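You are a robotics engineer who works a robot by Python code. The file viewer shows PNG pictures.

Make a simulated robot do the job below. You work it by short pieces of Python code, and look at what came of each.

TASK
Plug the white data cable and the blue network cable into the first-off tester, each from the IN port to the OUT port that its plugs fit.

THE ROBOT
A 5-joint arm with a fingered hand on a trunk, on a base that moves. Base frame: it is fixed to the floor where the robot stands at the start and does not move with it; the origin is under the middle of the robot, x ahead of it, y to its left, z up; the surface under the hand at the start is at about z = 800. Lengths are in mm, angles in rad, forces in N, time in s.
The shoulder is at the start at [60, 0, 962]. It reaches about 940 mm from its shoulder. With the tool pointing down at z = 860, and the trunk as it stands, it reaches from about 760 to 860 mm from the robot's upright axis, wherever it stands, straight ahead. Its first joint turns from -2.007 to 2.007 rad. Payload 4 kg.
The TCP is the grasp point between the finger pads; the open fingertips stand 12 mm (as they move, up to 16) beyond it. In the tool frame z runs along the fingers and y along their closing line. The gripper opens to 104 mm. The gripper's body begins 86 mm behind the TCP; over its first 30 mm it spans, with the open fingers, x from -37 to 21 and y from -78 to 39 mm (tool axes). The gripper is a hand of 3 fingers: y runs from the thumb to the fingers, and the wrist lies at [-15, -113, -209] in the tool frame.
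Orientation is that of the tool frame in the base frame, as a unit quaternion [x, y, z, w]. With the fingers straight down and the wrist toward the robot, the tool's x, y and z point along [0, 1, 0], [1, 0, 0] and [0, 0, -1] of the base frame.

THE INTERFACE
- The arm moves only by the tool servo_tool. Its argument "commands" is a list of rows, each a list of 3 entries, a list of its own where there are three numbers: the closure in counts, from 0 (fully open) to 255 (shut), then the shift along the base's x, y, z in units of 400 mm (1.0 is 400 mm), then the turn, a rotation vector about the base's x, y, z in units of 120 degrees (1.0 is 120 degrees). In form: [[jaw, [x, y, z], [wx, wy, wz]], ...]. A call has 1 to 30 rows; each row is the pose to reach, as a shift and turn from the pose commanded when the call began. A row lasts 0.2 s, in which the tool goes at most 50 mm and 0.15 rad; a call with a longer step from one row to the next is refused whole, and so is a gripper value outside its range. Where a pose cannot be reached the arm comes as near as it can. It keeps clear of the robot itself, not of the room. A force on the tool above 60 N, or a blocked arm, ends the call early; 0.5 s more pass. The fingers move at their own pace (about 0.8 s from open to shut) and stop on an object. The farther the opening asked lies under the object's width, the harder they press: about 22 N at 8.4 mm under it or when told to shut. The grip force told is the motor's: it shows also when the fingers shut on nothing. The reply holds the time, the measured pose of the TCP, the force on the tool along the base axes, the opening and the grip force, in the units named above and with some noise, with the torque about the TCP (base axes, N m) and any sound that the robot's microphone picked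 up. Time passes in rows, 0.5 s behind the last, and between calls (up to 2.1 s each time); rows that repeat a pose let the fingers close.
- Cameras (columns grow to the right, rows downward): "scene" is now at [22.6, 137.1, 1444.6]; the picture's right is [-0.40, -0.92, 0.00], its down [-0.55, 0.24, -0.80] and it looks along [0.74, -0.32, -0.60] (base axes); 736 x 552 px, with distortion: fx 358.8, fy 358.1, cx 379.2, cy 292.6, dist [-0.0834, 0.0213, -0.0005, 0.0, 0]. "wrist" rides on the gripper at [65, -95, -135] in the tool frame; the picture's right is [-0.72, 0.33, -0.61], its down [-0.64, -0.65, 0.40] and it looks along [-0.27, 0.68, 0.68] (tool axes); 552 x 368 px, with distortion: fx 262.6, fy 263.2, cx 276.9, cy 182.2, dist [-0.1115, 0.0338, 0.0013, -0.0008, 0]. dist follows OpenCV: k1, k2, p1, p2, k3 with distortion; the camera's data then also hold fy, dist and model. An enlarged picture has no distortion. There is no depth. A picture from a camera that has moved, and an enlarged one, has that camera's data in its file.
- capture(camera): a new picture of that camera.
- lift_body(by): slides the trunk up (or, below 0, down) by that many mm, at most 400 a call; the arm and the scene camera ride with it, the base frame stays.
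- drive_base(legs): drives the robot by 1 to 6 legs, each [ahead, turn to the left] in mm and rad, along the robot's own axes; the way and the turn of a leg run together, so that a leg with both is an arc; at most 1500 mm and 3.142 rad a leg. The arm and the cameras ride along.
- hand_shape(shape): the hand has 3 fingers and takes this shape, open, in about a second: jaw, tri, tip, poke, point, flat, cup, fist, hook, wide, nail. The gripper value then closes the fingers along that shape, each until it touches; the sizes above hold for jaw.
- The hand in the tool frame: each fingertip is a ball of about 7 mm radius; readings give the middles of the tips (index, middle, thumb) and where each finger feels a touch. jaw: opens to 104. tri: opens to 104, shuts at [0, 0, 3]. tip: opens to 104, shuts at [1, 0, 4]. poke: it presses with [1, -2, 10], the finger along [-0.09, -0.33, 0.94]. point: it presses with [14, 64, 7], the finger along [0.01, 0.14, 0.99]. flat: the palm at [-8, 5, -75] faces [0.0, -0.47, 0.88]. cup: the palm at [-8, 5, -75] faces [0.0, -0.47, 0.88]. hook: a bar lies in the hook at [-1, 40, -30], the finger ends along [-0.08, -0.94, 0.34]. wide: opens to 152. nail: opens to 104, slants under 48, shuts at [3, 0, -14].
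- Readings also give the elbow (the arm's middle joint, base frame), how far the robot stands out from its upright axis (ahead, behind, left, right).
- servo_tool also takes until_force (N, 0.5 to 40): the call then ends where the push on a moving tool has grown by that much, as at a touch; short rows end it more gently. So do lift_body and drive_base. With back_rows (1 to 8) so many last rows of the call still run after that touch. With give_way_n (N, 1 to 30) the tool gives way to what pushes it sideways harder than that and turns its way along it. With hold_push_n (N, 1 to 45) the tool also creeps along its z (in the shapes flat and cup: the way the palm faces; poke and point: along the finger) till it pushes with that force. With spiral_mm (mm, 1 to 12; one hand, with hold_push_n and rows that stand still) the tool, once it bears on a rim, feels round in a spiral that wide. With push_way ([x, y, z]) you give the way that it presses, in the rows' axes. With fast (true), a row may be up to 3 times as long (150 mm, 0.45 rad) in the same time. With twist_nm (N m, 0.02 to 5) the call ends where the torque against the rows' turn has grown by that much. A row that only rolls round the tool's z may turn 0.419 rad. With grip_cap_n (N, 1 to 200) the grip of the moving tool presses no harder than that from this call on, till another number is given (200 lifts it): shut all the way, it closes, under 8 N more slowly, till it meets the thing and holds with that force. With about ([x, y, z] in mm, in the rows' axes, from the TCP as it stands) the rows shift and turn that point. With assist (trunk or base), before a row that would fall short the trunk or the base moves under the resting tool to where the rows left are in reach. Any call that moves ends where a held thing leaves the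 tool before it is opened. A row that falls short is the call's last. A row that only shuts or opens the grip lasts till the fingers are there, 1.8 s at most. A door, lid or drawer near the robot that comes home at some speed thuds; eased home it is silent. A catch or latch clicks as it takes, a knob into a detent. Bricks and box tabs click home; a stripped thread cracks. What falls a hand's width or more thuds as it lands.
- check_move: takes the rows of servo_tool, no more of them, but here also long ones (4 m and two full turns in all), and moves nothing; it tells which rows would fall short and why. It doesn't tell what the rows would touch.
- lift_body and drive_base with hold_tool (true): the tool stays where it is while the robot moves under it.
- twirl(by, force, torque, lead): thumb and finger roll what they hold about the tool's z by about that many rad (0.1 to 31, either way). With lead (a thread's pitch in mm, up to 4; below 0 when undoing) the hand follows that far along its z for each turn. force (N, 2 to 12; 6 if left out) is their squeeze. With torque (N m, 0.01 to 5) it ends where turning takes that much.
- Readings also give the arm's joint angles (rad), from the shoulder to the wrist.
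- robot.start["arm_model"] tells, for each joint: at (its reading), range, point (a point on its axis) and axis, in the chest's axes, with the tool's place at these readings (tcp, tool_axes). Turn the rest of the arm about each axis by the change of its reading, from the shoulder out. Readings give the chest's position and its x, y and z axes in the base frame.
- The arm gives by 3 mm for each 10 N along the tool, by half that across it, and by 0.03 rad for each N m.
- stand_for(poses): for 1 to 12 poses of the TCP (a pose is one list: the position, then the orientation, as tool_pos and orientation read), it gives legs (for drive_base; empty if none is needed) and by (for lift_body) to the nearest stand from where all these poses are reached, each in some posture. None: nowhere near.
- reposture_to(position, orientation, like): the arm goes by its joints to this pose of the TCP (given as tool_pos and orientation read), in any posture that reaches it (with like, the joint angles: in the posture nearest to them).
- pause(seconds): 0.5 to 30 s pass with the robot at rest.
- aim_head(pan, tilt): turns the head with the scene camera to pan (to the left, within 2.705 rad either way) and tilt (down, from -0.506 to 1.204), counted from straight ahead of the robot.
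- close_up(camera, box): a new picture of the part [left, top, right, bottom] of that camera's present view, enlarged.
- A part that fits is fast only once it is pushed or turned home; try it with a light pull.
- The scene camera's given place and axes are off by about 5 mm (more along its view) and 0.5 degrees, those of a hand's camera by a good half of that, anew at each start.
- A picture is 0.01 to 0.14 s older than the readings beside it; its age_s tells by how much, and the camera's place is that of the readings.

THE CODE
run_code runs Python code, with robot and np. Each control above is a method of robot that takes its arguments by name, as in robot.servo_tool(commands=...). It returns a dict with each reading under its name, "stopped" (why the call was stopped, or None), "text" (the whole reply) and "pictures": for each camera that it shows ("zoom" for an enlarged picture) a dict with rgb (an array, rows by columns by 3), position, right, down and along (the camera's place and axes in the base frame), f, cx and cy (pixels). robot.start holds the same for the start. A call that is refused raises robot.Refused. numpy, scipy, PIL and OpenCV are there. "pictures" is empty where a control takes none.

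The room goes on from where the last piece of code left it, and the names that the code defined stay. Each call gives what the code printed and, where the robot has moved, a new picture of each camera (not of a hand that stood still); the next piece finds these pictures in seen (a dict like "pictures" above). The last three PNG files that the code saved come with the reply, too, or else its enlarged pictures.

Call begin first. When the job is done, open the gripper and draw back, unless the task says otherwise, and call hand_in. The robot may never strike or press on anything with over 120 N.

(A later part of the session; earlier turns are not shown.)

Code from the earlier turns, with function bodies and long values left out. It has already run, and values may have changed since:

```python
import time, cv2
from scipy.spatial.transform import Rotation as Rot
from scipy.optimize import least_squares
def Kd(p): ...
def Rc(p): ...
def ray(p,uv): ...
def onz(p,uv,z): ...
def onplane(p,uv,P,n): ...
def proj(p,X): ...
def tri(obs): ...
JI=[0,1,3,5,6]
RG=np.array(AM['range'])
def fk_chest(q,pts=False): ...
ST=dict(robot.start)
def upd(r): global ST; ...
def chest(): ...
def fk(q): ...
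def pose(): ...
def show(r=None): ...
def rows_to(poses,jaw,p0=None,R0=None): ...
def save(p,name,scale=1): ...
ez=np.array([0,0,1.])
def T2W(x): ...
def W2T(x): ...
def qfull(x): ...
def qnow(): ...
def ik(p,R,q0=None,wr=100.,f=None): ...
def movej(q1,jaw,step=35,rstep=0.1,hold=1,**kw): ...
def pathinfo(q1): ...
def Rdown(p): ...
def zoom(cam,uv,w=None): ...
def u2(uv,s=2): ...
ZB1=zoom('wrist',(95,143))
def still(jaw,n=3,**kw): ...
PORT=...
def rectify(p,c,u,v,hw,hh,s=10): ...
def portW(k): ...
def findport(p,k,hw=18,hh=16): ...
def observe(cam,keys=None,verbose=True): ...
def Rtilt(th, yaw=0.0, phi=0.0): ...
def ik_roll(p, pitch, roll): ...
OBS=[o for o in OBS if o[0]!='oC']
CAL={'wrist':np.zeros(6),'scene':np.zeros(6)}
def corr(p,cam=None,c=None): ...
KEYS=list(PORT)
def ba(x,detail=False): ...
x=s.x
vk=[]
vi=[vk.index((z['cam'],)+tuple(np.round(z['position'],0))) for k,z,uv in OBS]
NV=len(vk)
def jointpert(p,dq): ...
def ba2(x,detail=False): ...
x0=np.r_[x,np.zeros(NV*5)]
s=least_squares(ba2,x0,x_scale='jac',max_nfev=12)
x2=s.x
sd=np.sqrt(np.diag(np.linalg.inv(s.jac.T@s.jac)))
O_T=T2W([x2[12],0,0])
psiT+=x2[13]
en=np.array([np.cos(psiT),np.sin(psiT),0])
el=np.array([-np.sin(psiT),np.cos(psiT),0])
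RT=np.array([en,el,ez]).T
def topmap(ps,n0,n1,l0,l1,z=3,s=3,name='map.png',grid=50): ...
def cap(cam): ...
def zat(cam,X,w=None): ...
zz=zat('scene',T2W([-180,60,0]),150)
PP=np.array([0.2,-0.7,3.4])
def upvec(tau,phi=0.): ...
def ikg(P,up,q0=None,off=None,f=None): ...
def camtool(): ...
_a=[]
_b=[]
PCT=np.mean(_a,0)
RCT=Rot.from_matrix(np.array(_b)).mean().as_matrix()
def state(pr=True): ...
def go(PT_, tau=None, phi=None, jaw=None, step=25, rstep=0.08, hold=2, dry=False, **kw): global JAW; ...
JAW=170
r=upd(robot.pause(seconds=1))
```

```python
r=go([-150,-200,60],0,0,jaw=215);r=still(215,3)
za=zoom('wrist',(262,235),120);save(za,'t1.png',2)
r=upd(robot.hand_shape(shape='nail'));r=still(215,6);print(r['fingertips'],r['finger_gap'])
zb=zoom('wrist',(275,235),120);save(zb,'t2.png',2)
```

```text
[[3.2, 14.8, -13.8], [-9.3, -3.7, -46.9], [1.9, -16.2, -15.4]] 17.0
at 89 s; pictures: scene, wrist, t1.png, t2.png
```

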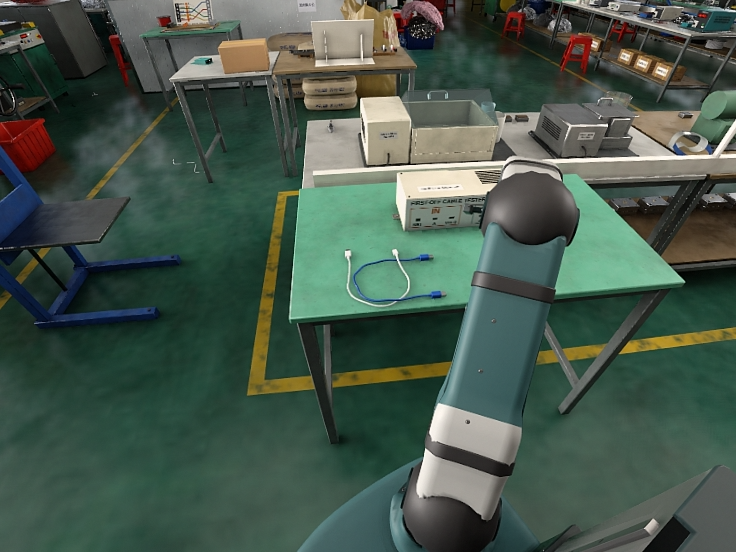

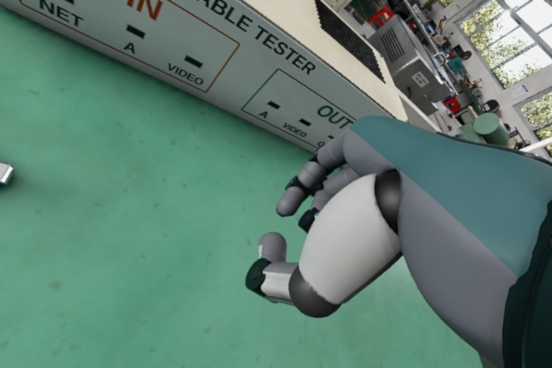

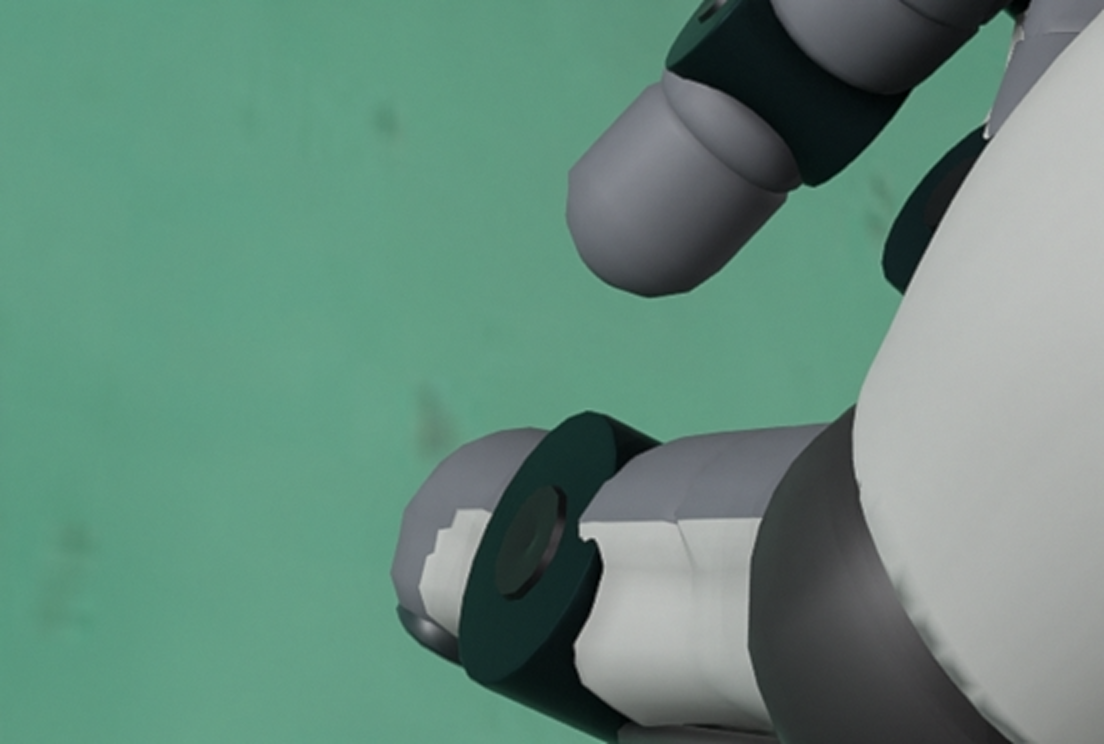

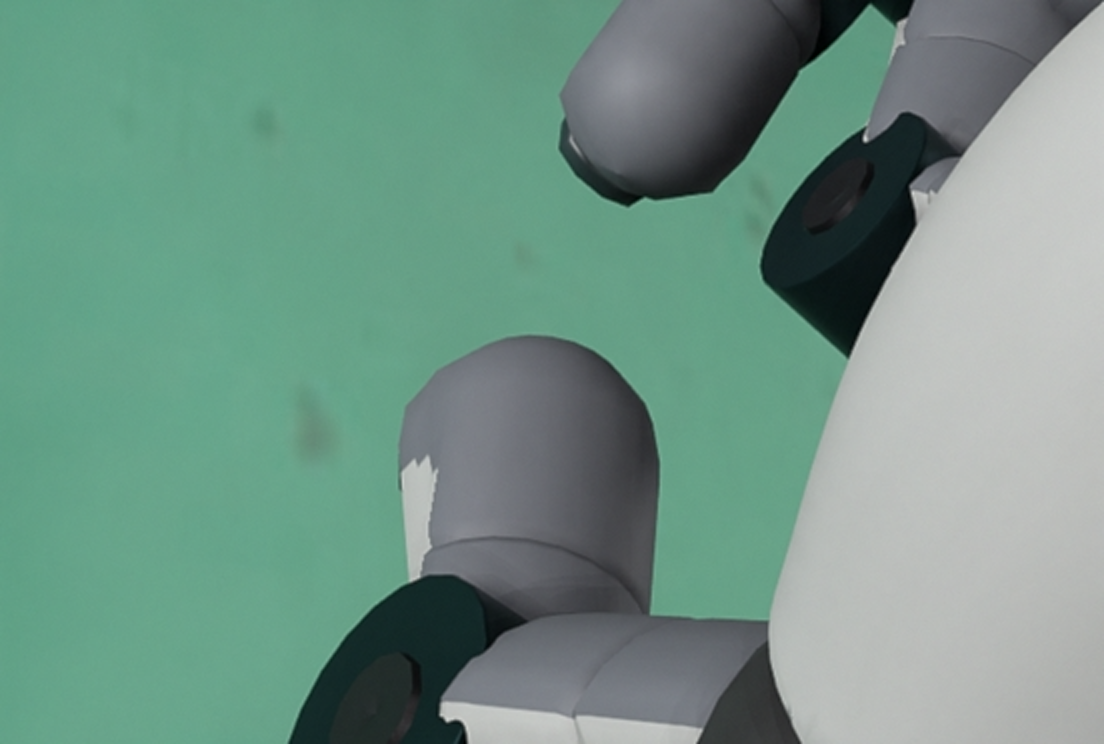

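```python
r=upd(robot.hand_shape(shape='tip'));JAW=175;r=still(JAW,4)
def plugR(h,pitch=0,roll=0):
    # columns: forward, left, up in table frame; pitch>0 nose up; roll>0 left side up
    return Rot.from_euler('ZYX',[h,-pitch,roll],degrees=True).as_matrix()
DIM={'N':dict(L=24,W=15,H=12,l=12,w=11.7,h=8),'A':dict(L=24,W=16,H=8,l=9,w=12,h=4.5),'C':dict(L=20,W=12,H=6.5,l=6.5,w=8.3,h=2.5)}
def boxpts(x0,x1,w,h): return np.array([[x,y*w/2,z*h/2] for x in (x0,x1) for y in (1,-1) for z in (1,-1)])
EDG=[(0,1),(2,3),(4,5),(6,7),(0,2),(1,3),(4,6),(5,7),(0,4),(1,5),(2,6),(3,7)]
def drawplug(p,kind,P,R,s=2,im=None,col=(255,255,0)):
    # P: centre of the body's front face (world), R world
    d=DIM[kind];pc=corr(p)
    if im is None: im=cv2.resize(p['rgb'],None,fx=s,fy=s,interpolation=cv2.INTER_CUBIC)
    for B,c in ((boxpts(-d['L'],0,d['W'],d['H']),col),(boxpts(0,d['l'],d['w'],d['h']),(255,0,0))):
        uv=(proj(pc,P+B@R.T)+.5)*s-.5
        for a,b in EDG: cv2.line(im,tuple((uv[a]*16).astype(int)),tuple((uv[b]*16).astype(int)),c,1,cv2.LINE_AA,4)
    return im
r=go([-128,-30,60],0,0);r=go([-128,-30,35],0,0);state()
z1=zat('wrist',T2W([-128,-38,6]))
save(drawplug(z1,'N',T2W([-128,-43.5,6]),RT@plugR(-90)),'a.png')
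save(drawplug(ZB1,'N',T2W([-128,-43.5,6]),RT@plugR(-90)),'b.png')
```

```text
pinch [-127.96  -30.3    34.59] tau -0.0 phi 0.1 psi 78.8 F [-0.4  0.5 -0.4] gap 32.4 grip 0.0 stop None
at 95 s; pictures: scene, wrist, a.png, b.png
```

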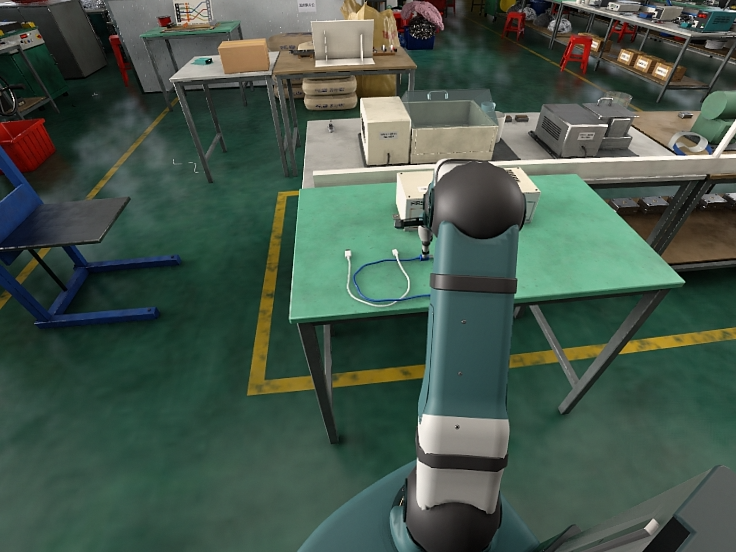

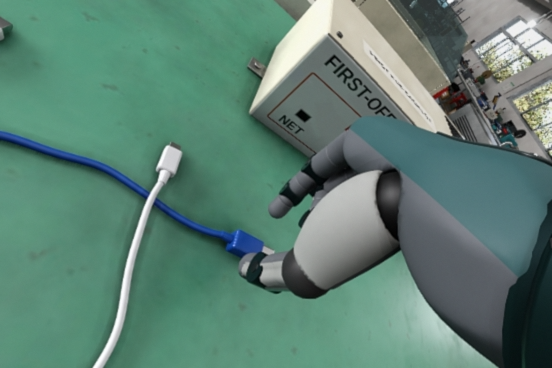

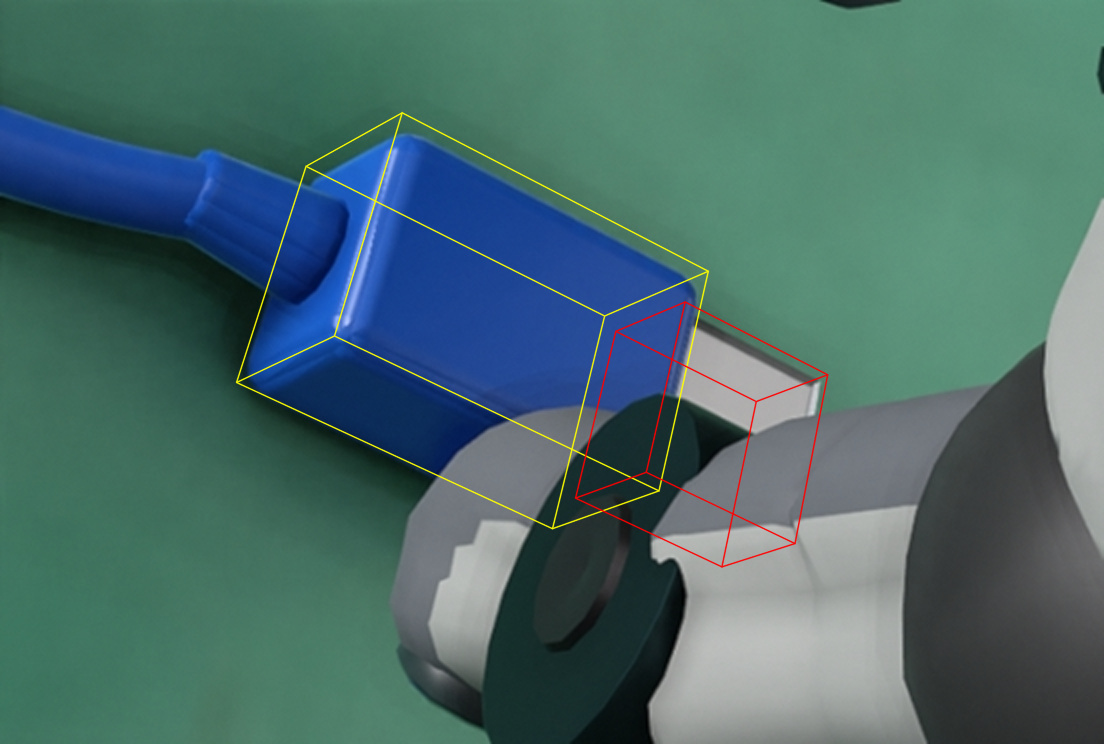

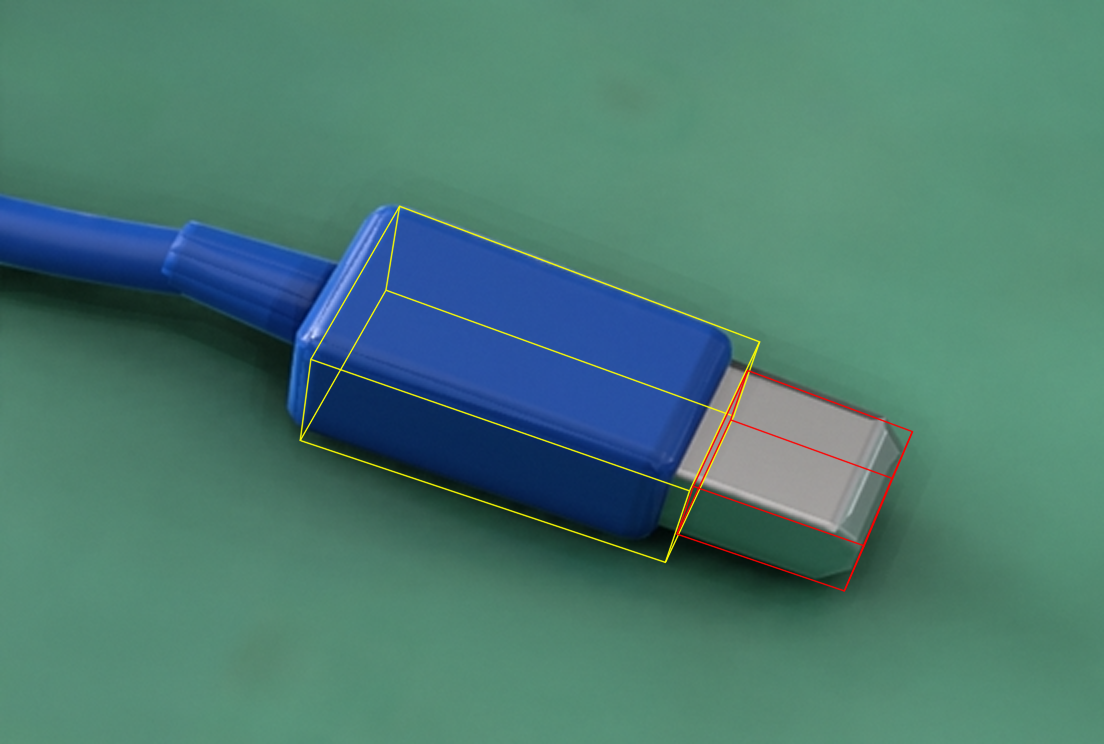

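```python
r=go([-128.3,-31,16],0,0);state()
r=go([-128.3,-31,9.6],0,0,step=2,until_force=3);state()
JAW=255;r=still(255,8,grip_cap_n=3);state();print(r['text'])
z1=zoom('wrist',(255,232),120);save(z1,'a.png',2)
```

```text
pinch [-127.84  -30.42   14.83] tau 0.0 phi -0.1 psi 78.9 F [-0.   0.3 -0.5] gap 32.4 grip 0.0 stop None
pinch [-128.43  -32.02   10.83] tau -0.0 phi -0.2 psi 78.8 F [-0.1 -0.  -0.2] gap 32.4 grip 0.0 stop None
pinch [-128.4   -32.02   10.94] tau -0.0 phi -0.2 psi 78.8 F [-0.3 -0.7  0. ] gap 10.4 grip 2.8 stop None
clock: 99.6
tool_pos: [583.7, -363.0, 813.7]
orientation: [0.891, 0.453, -0.002, 0.0]
contact_force: [-0.6, -0.5, 0.0]
mean force: [-0.1, -0.04, 0.24]
torque: [0.02, 0.0, 0.03]
finger_gap: 10.4
finger_force: 2.8
shape: tip
fingertips: [[1.3, 14.1, 3.9], [-8.8, -4.3, -53.2], [-0.7, -13.5, 3.2]]
touch: [[0.2, 8.8, 3.9], -, [1.3, -7.4, 2.6]]
joint angles: [0.63, 0.611, 0.0, 1.646, 0.0, 0.241, -0.002]
elbow: [240.0, -131.2, 1217.9]
joints allow a turn about the tool's z of: [0.0, 0.0]
trunk travel left (down, up): [-475.0, 515.0]
robot x, y, heading: [-2.0, 2.8, 0.002]
stands out: [626.0, 286.0, 326.0, 405.0]
chest position: [-0.3, 0.6, 962.2]
chest axes: [[1.0, 0.0, 0.0], [0.0, 1.0, 0.0], [0.0, 0.0, 1.0]]
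head pan, tilt: [-0.55, 0.801]
at 100 s; pictures: scene, wrist, a.png
```

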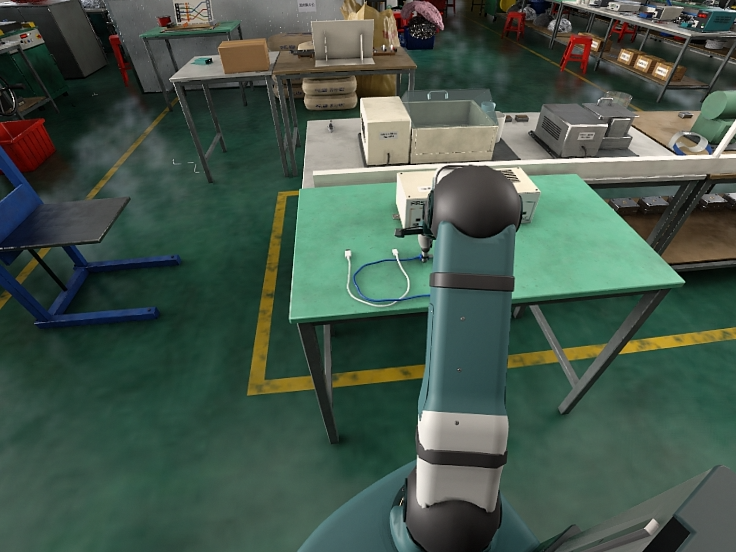

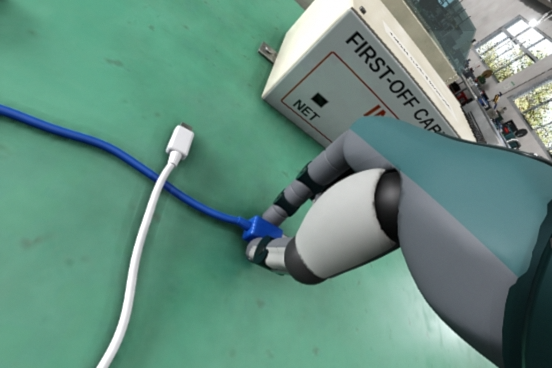

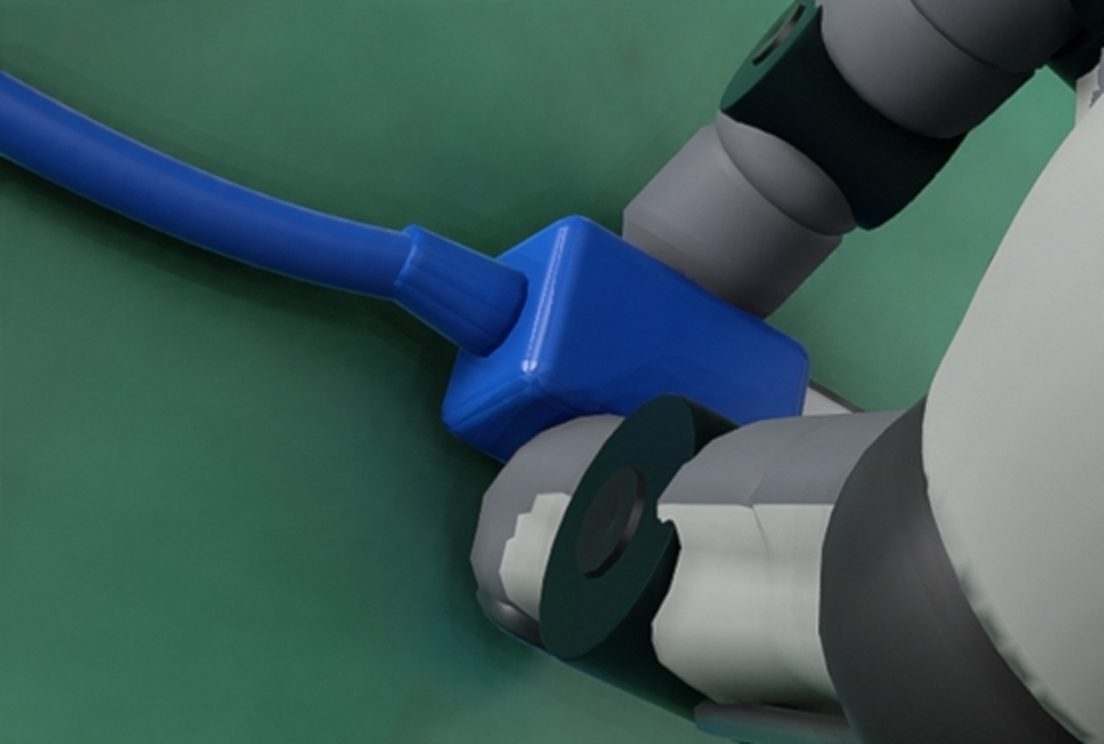

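```python
ims=[]
for tau,P in [(-15,[-123,-31,10]),(-30,[-116,-30,10]),(-42,[-108,-28,10])]:
    r=go(P,tau,0,rstep=0.05);state();print(ST.get('touch'))
    ims.append(zoom('wrist',(255,232),150)['rgb'])
    if r['stopped'] or abs(r['contact_force'][2])>6: break
ims.append(ims[0]*0)
save(np.vstack([np.hstack(ims[:2]),np.hstack(ims[2:4])]),'a.png')
zz=zat('scene',T2W([-130,20,0]),122);save(zz,'b.png')
```

```text
pinch [-123.1   -29.85   11.33] tau -15.0 phi 0.0 psi 99.4 F [-0.1 -1.3  3.2] gap 10.0 grip 2.5 stop None
[[1.3, 8.8, 4.9], None, [2.1, -9.3, 4.6]]
pinch [-116.88  -31.46   11.  ] tau -30.0 phi -0.2 psi 115.4 F [-1.4  0.7  4.7] gap 9.6 grip 3.3 stop None
[[0.5, 9.8, 6.7], None, [2.4, -9.2, 6.3]]
pinch [-107.13  -27.48   10.85] tau -42.2 phi 0.4 psi 124.3 F [-1.4 -0.5  6.1] gap 9.6 grip 3.4 stop None
[[1.6, 9.9, 7.0], None, [0.9, -8.8, 4.6]]
at 106 s; pictures: scene, wrist, a.png, b.png
```

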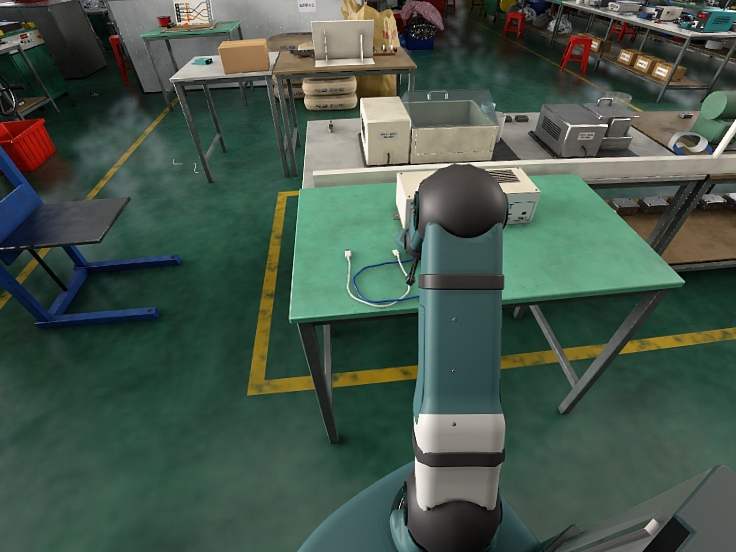

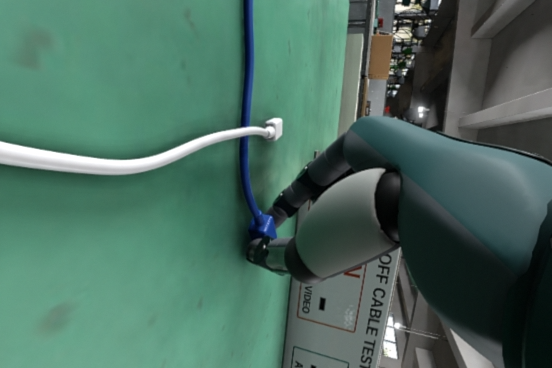

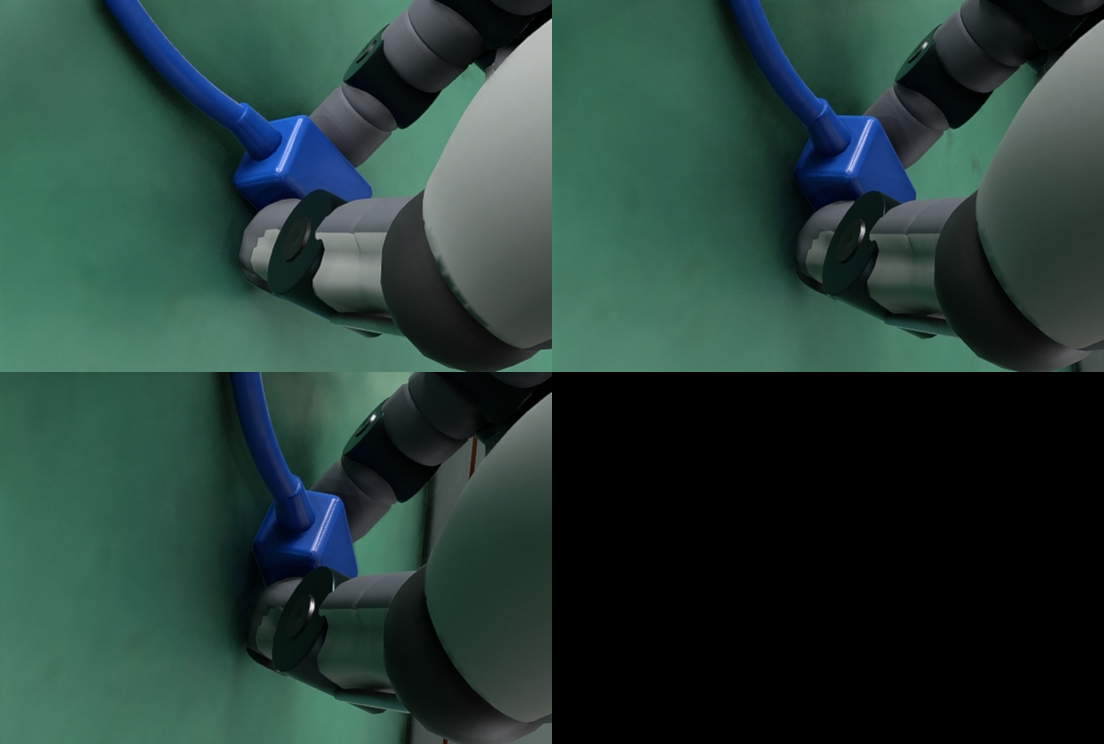

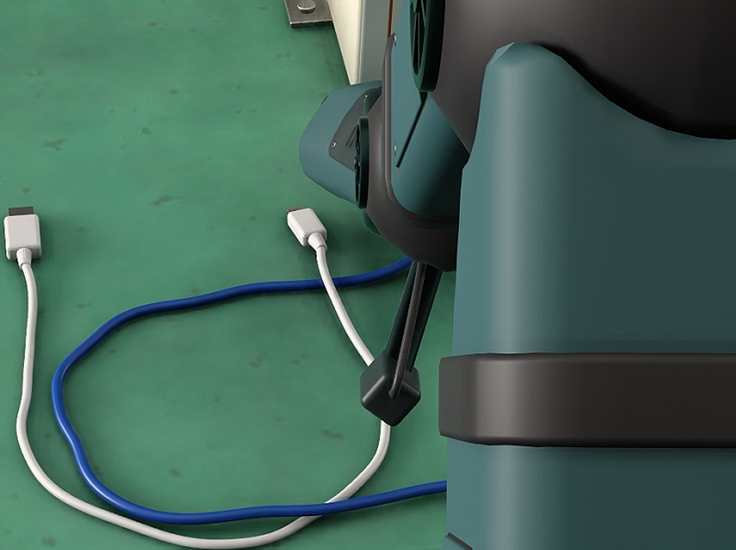

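```python
JAW=190;r=still(JAW,4);state()
z1=zoom('wrist',(255,232),150);save(z1,'a.png',2)
P,_,_,_=state(False)
r=go(P+[0,0,50],-30,0);r=go([-200,-230,110],0,0);state()
zz=zat('scene',T2W([-180,60,0]),150);im=topmap([zz],-330,20,-100,230)
```

```text
pinch [-107.02  -28.36   10.69] tau -42.1 phi 0.3 psi 124.3 F [ 0.2  0.5 -0.3] gap 27.1 grip 0.0 stop None
pinch [-200.79 -228.02  109.3 ] tau -0.1 phi -0.1 psi 59.7 F [-0.4  1.1  0.3] gap 24.0 grip 0.1 stop None
at 113 s; pictures: scene, wrist, a.png, map.png
```

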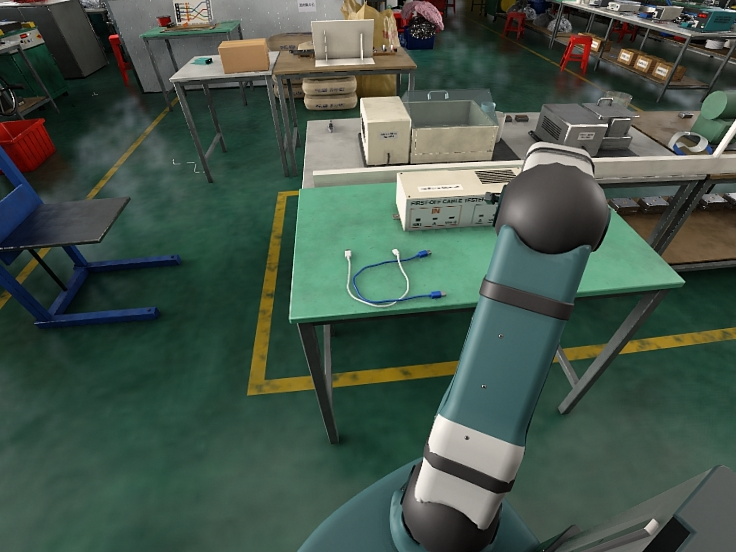

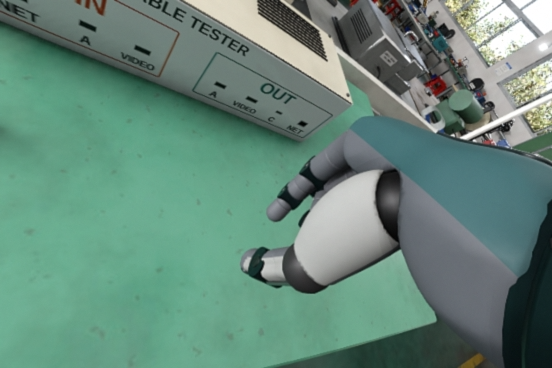

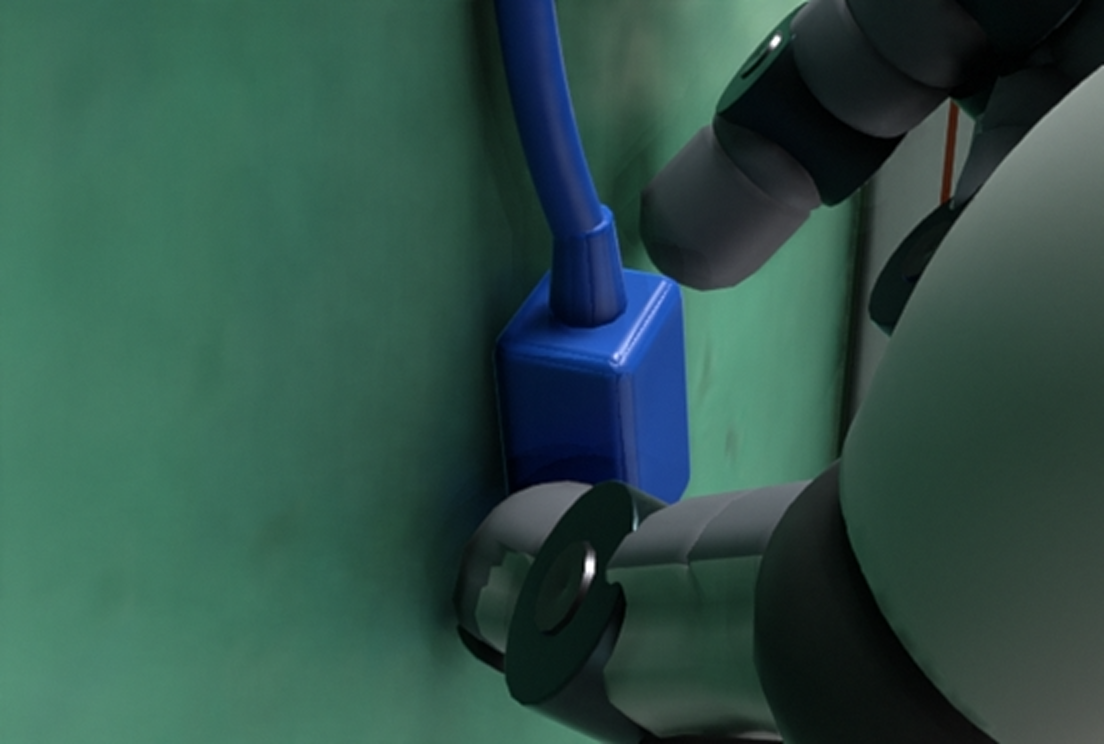

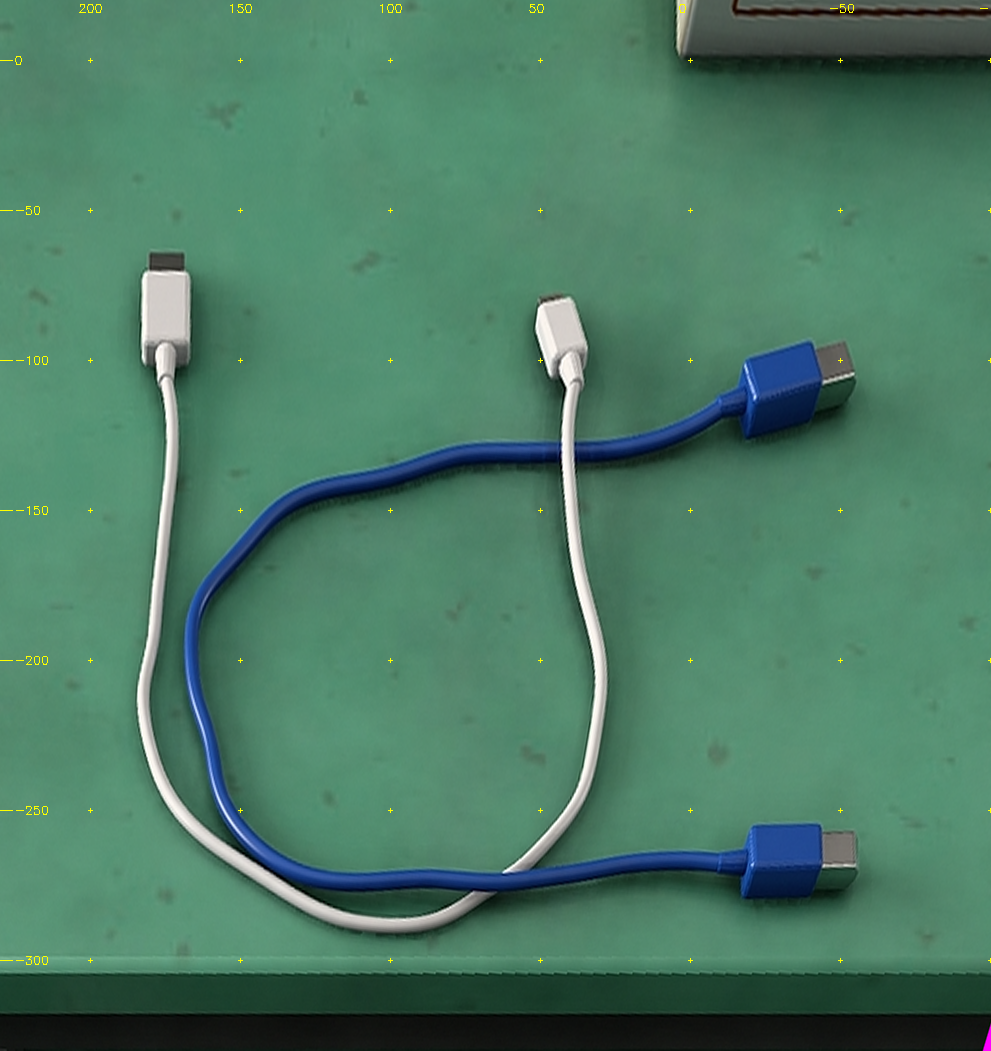

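```python
def basepose():
    c,C=chest();h=C[:,0]@RT;return W2T(c)[:2],np.degrees(np.arctan2(h[1],h[0]))
def wrap(a): return (a+180)%360-180
def drive(legs,**kw):
    r=upd(robot.drive_base(legs=[[float(a),float(np.radians(b))] for a,b in legs],**kw))
    print('base',basepose(),r['robot x, y, heading'],r['chest position'],r['stopped']);return r
r=go([-220,-150,260],30,0,jaw=190);state();print(qnow())
q1=qnow();q1[0]=0.0;r=movej(q1,JAW);state()
b,h=basepose();print(b,h)
r=drive([[0,90-h]])
r=upd(robot.aim_head(pan=0,tilt=0.8))
```

```text
pinch [-218.91 -150.26  261.47] tau 29.9 phi -0.2 psi 29.5 F [ 0.4 -0.1 -0.1] gap 24.0 grip 0.0 stop None
[0.902 0.098 0.    1.744 0.    0.497 0.764]
pinch [-243.19  355.78  260.83] tau 29.8 phi 0.0 psi 81.4 F [-0.6 -0.4 -0.3] gap 23.9 grip 0.0 stop None
[-809.81    55.291] 24.71893272760611
base (array([-809.908,   55.026]), np.float64(90.12466536339788)) [-3.1, -0.3, 1.14] [-0.4, 0.6, 962.2] None
at 124 s; pictures: scene, wrist
```

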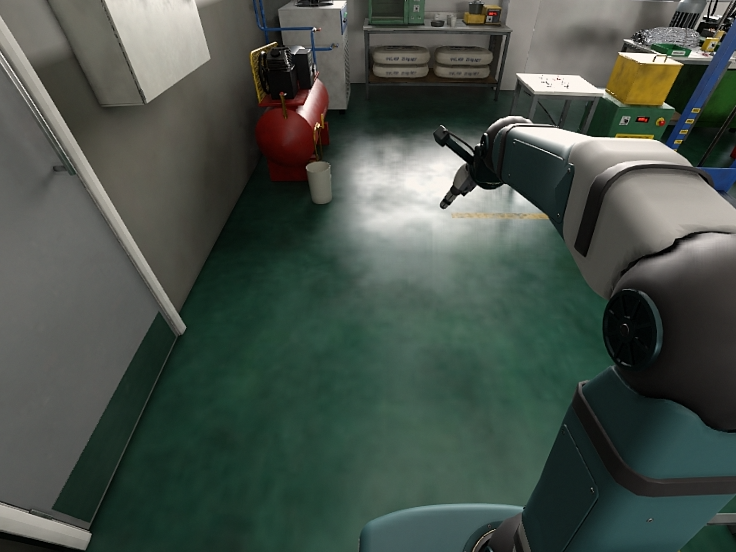

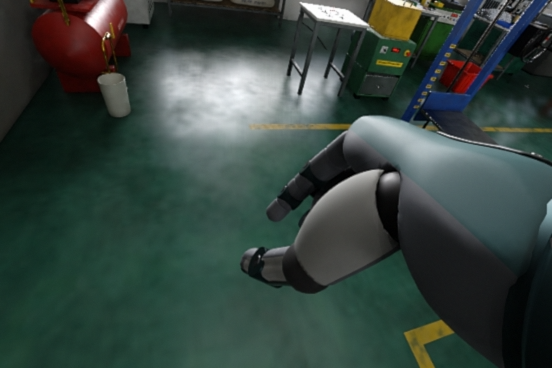

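```python
r=drive([[760,0]])
r=upd(robot.aim_head(pan=-1.45,tilt=0.85));S5=cap('scene')
im=topmap([S5],-600,1200,0,1600,z=0,s=0.6,grid=200,name='floor.png')
```

```text
base (array([-812.693,  818.19 ]), np.float64(90.36839618482337)) [318.3, 695.5, 1.145] [316.2, 695.0, 961.5] None
at 130 s; pictures: scene, wrist, floor.png
```

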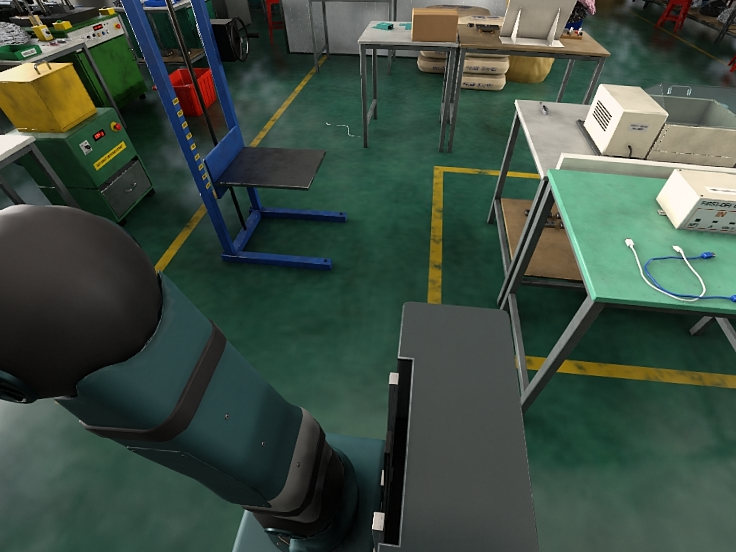

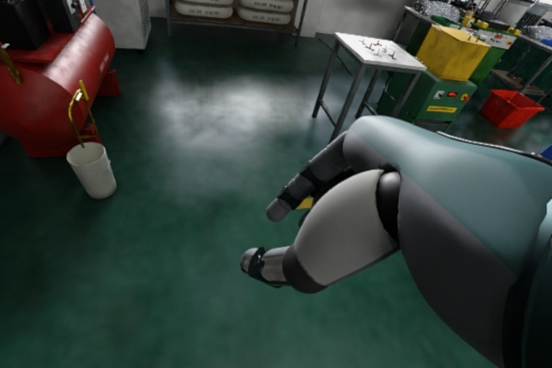

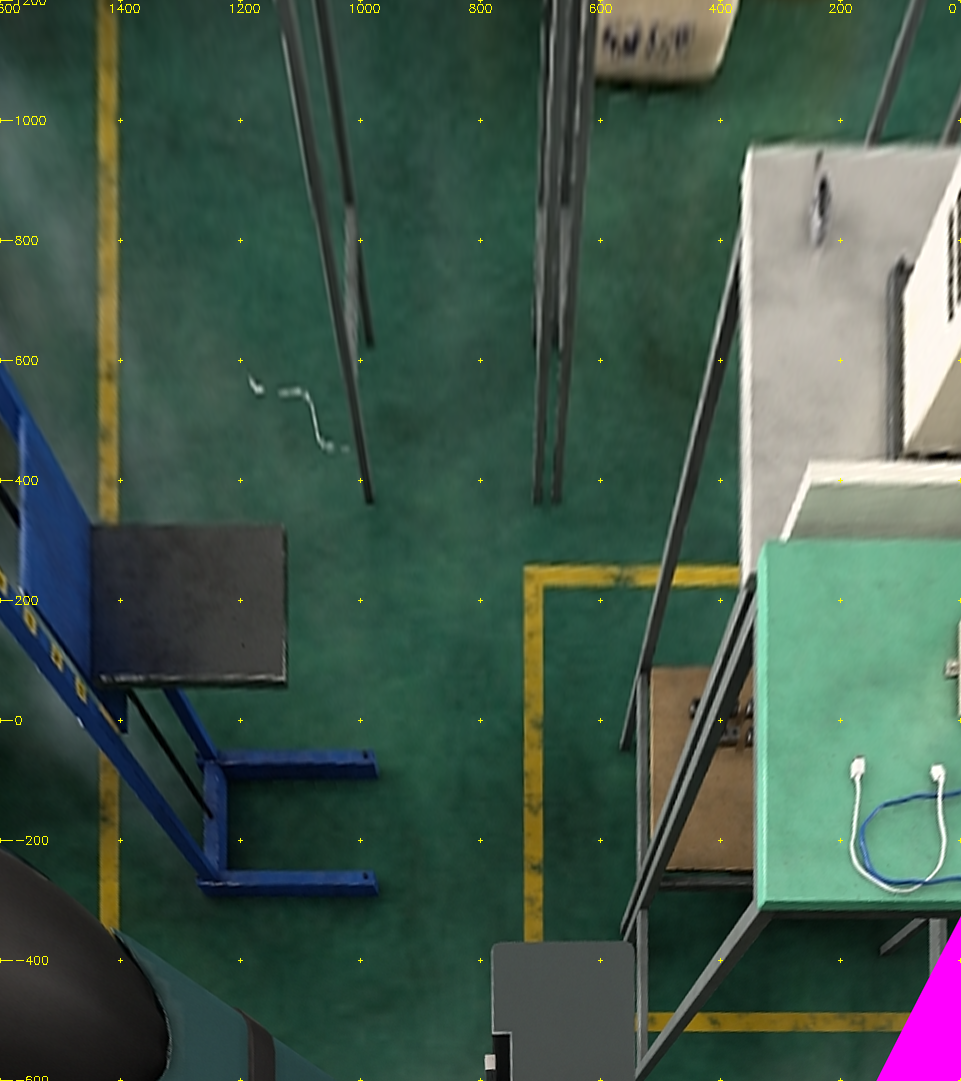

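```python
c5=corr(S5)
for nm,u in [('table FL leg',(522,409)),('table BL leg',(499,307)),('bench leg',(504,303)),('bench leg2',(489,221)),('lift foot',(332,269)),('lift foot2',(346,221))]: print(nm,W2T(onz(c5,u,0)))
print('lift platform',W2T(onz(c5,(309,188),520)))
def stand(PT_,psi,tau,R,phi=0.):
    # shoulder (n,l) from which pinch point PT_ is reached with heading psi, tilt tau, at horizontal distance R
    c=np.array([0,0,ST['chest position'][2]]);f=lambda q:(lambda pr:(pr[0]+c,pr[1]))(fk_chest(q))
    q,e=ikg(np.array([60+R,0,800+PT_[2]]),upvec(np.radians(tau),np.radians(phi)),qfull([0,1.1,0.8,0.2,0.9*np.sign(tau)]),f=f)
    p,Rm=f(q);y=Rm[:,1];ps=np.degrees(np.arctan2(y[0],-y[1]));a=np.radians(psi-ps)
    return np.array(PT_[:2])-R*np.array([np.cos(a),np.sin(a)]),np.degrees(a),q,e
for R in (780,820,850,870,890):
    print(R,stand([-110,-29,9],-72,50,R))
for tau in (45,50,55): print(tau,stand([-25,-360,40],0,tau,860))
```

```text
table FL leg [-225.499  254.689 -800.   ]
table BL leg [ 326.585  304.654 -800.   ]
bench leg [ 357.349  275.781 -800.   ]
bench leg2 [1058.602  300.317 -800.   ]
lift foot [ 492.96  1221.196 -800.   ]
lift foot2 [ 939.321 1226.455 -800.   ]
lift platform [ 495.817 1277.949 -280.   ]
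780 (array([201.515, 686.093]), np.float64(-113.5393422860129), array([ 0.052,  0.897,  0.   ,  1.408,  0.   , -0.196,  1.103]), np.float64(2.4159323522422887e-13))
820 (array([219.406, 721.927]), np.float64(-113.68538711837492), array([ 0.05 ,  1.009,  0.   ,  1.185,  0.   , -0.084,  1.103]), np.float64(3.832247906330549e-13))
850 (array([232.822, 748.8  ]), np.float64(-113.78588952137541), array([0.048, 1.112, 0.   , 0.981, 0.   , 0.017, 1.103]), np.float64(1.5450992097096002e-13))
870 (array([241.766, 766.714]), np.float64(-113.84903611328068), array([0.047, 1.199, 0.   , 0.809, 0.   , 0.102, 1.103]), np.float64(2.562710113025333e-13))
890 (array([250.709, 784.627]), np.float64(-113.90934161191892), array([0.046, 1.324, 0.   , 0.562, 0.   , 0.224, 1.103]), np.float64(3.1091700921340447e-13))
45 (array([-642.228,  238.857]), np.float64(-44.13453939445234), array([0.047, 1.127, 0.   , 0.815, 0.   , 0.229, 1.029]), np.float64(1.266542166596727e-11))
50 (array([-665.931,  213.417]), np.float64(-41.81783036087307), array([0.047, 1.103, 0.   , 0.905, 0.   , 0.102, 1.103]), np.float64(3.418078936555657e-13))
55 (array([-684.849,  191.543]), np.float64(-39.890967392067836), array([ 0.048,  1.091,  0.   ,  0.975,  0.   , -0.019,  1.172]), np.float64(3.612528251728122e-13))
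at 130 s; pictures: none, as the robot has not moved
```

```python
b,h=basepose();r=drive([[0,175.3-h]])
r=drive([[-700,0]])
r=upd(robot.aim_head(pan=2.0,tilt=1.2))
```

```text
base (array([-812.701,  817.967]), np.float64(176.16243377759176)) [316.5, 697.9, 2.643] [316.1, 694.8, 961.5] None
base (array([-112.416,  771.77 ]), np.float64(176.3471640847344)) [933.3, 364.0, 2.648] [932.9, 360.0, 962.0] None
at 142 s; pictures: scene, wrist
```

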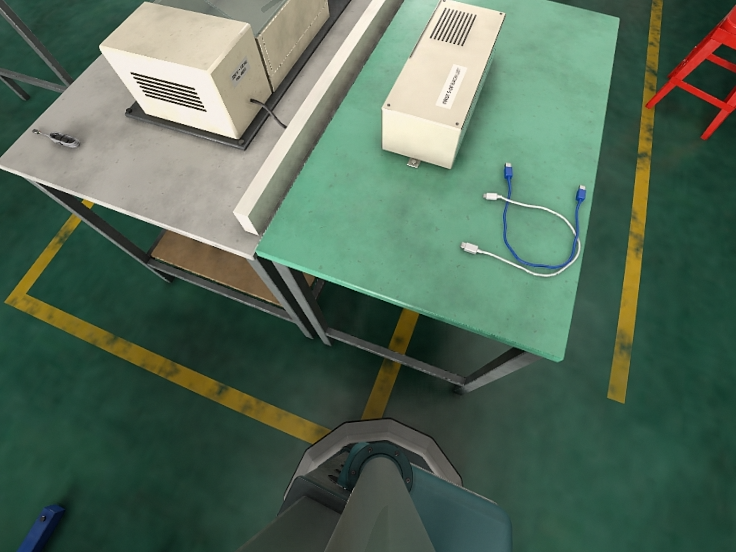

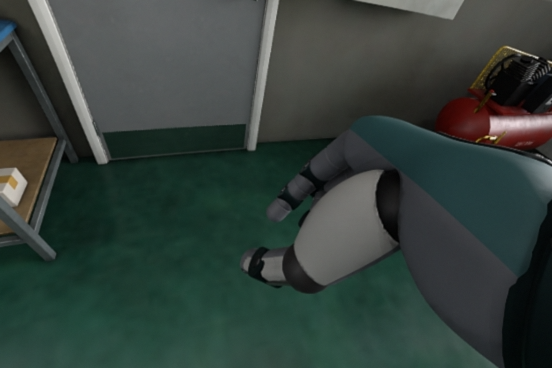

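```python
r=drive([[-395,0]])
r=upd(robot.aim_head(pan=1.25,tilt=0.8))
def qfor(PT_,tau,phi=0):
    c,C=chest();d=(T2W(PT_)-c)@C-[60,0,0];q0=qnow();q0[0]=-np.arctan2(d[1],d[0])
    q,e=ikg(T2W(PT_),upvec(np.radians(tau),np.radians(phi)),q0);assert e<0.5,e;return q
q1=qfor([-90,60,200],50);print(q1);pathinfo(q1)
r=movej(q1,175);state()
r=go([-115,-20,70],50,0,jaw=175);state()
zz=zat('scene',T2W([-150,60,0]),170);im=topmap([zz],-330,20,-100,230)
```

```text
base (array([285.392, 746.285]), np.float64(176.14459729134376)) [1284.1, 164.2, 2.644] [1283.6, 170.5, 961.2] None
[-1.155  0.568  0.     1.398  0.     0.144  1.103]
[-356.143  752.915  261.988] cam [-274.204  704.092  411.574]
[-379.554  612.452  254.442] cam [-284.409  587.84   402.141]
[-366.14   462.588  244.593] cam [-264.667  465.652  390.08 ]
[-313.03   313.615  232.51 ] cam [-213.     345.886  375.426]
[-220.361  176.586  218.285] cam [-129.899  237.429  358.239]
[-91.463  62.412 202.032] cam [-18.439 148.949 338.601]
pinch [-89.    60.81 200.73] tau 50.2 phi 0.1 psi -73.2 F [0.  0.  0.4] gap 28.6 grip 0.0 stop None
pinch [-112.79  -19.38   70.6 ] tau 50.0 phi -0.2 psi -72.2 F [ 1.1  0.3 -0.3] gap 28.6 grip 0.0 stop None
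at 154 s; pictures: scene, wrist, map.png
```

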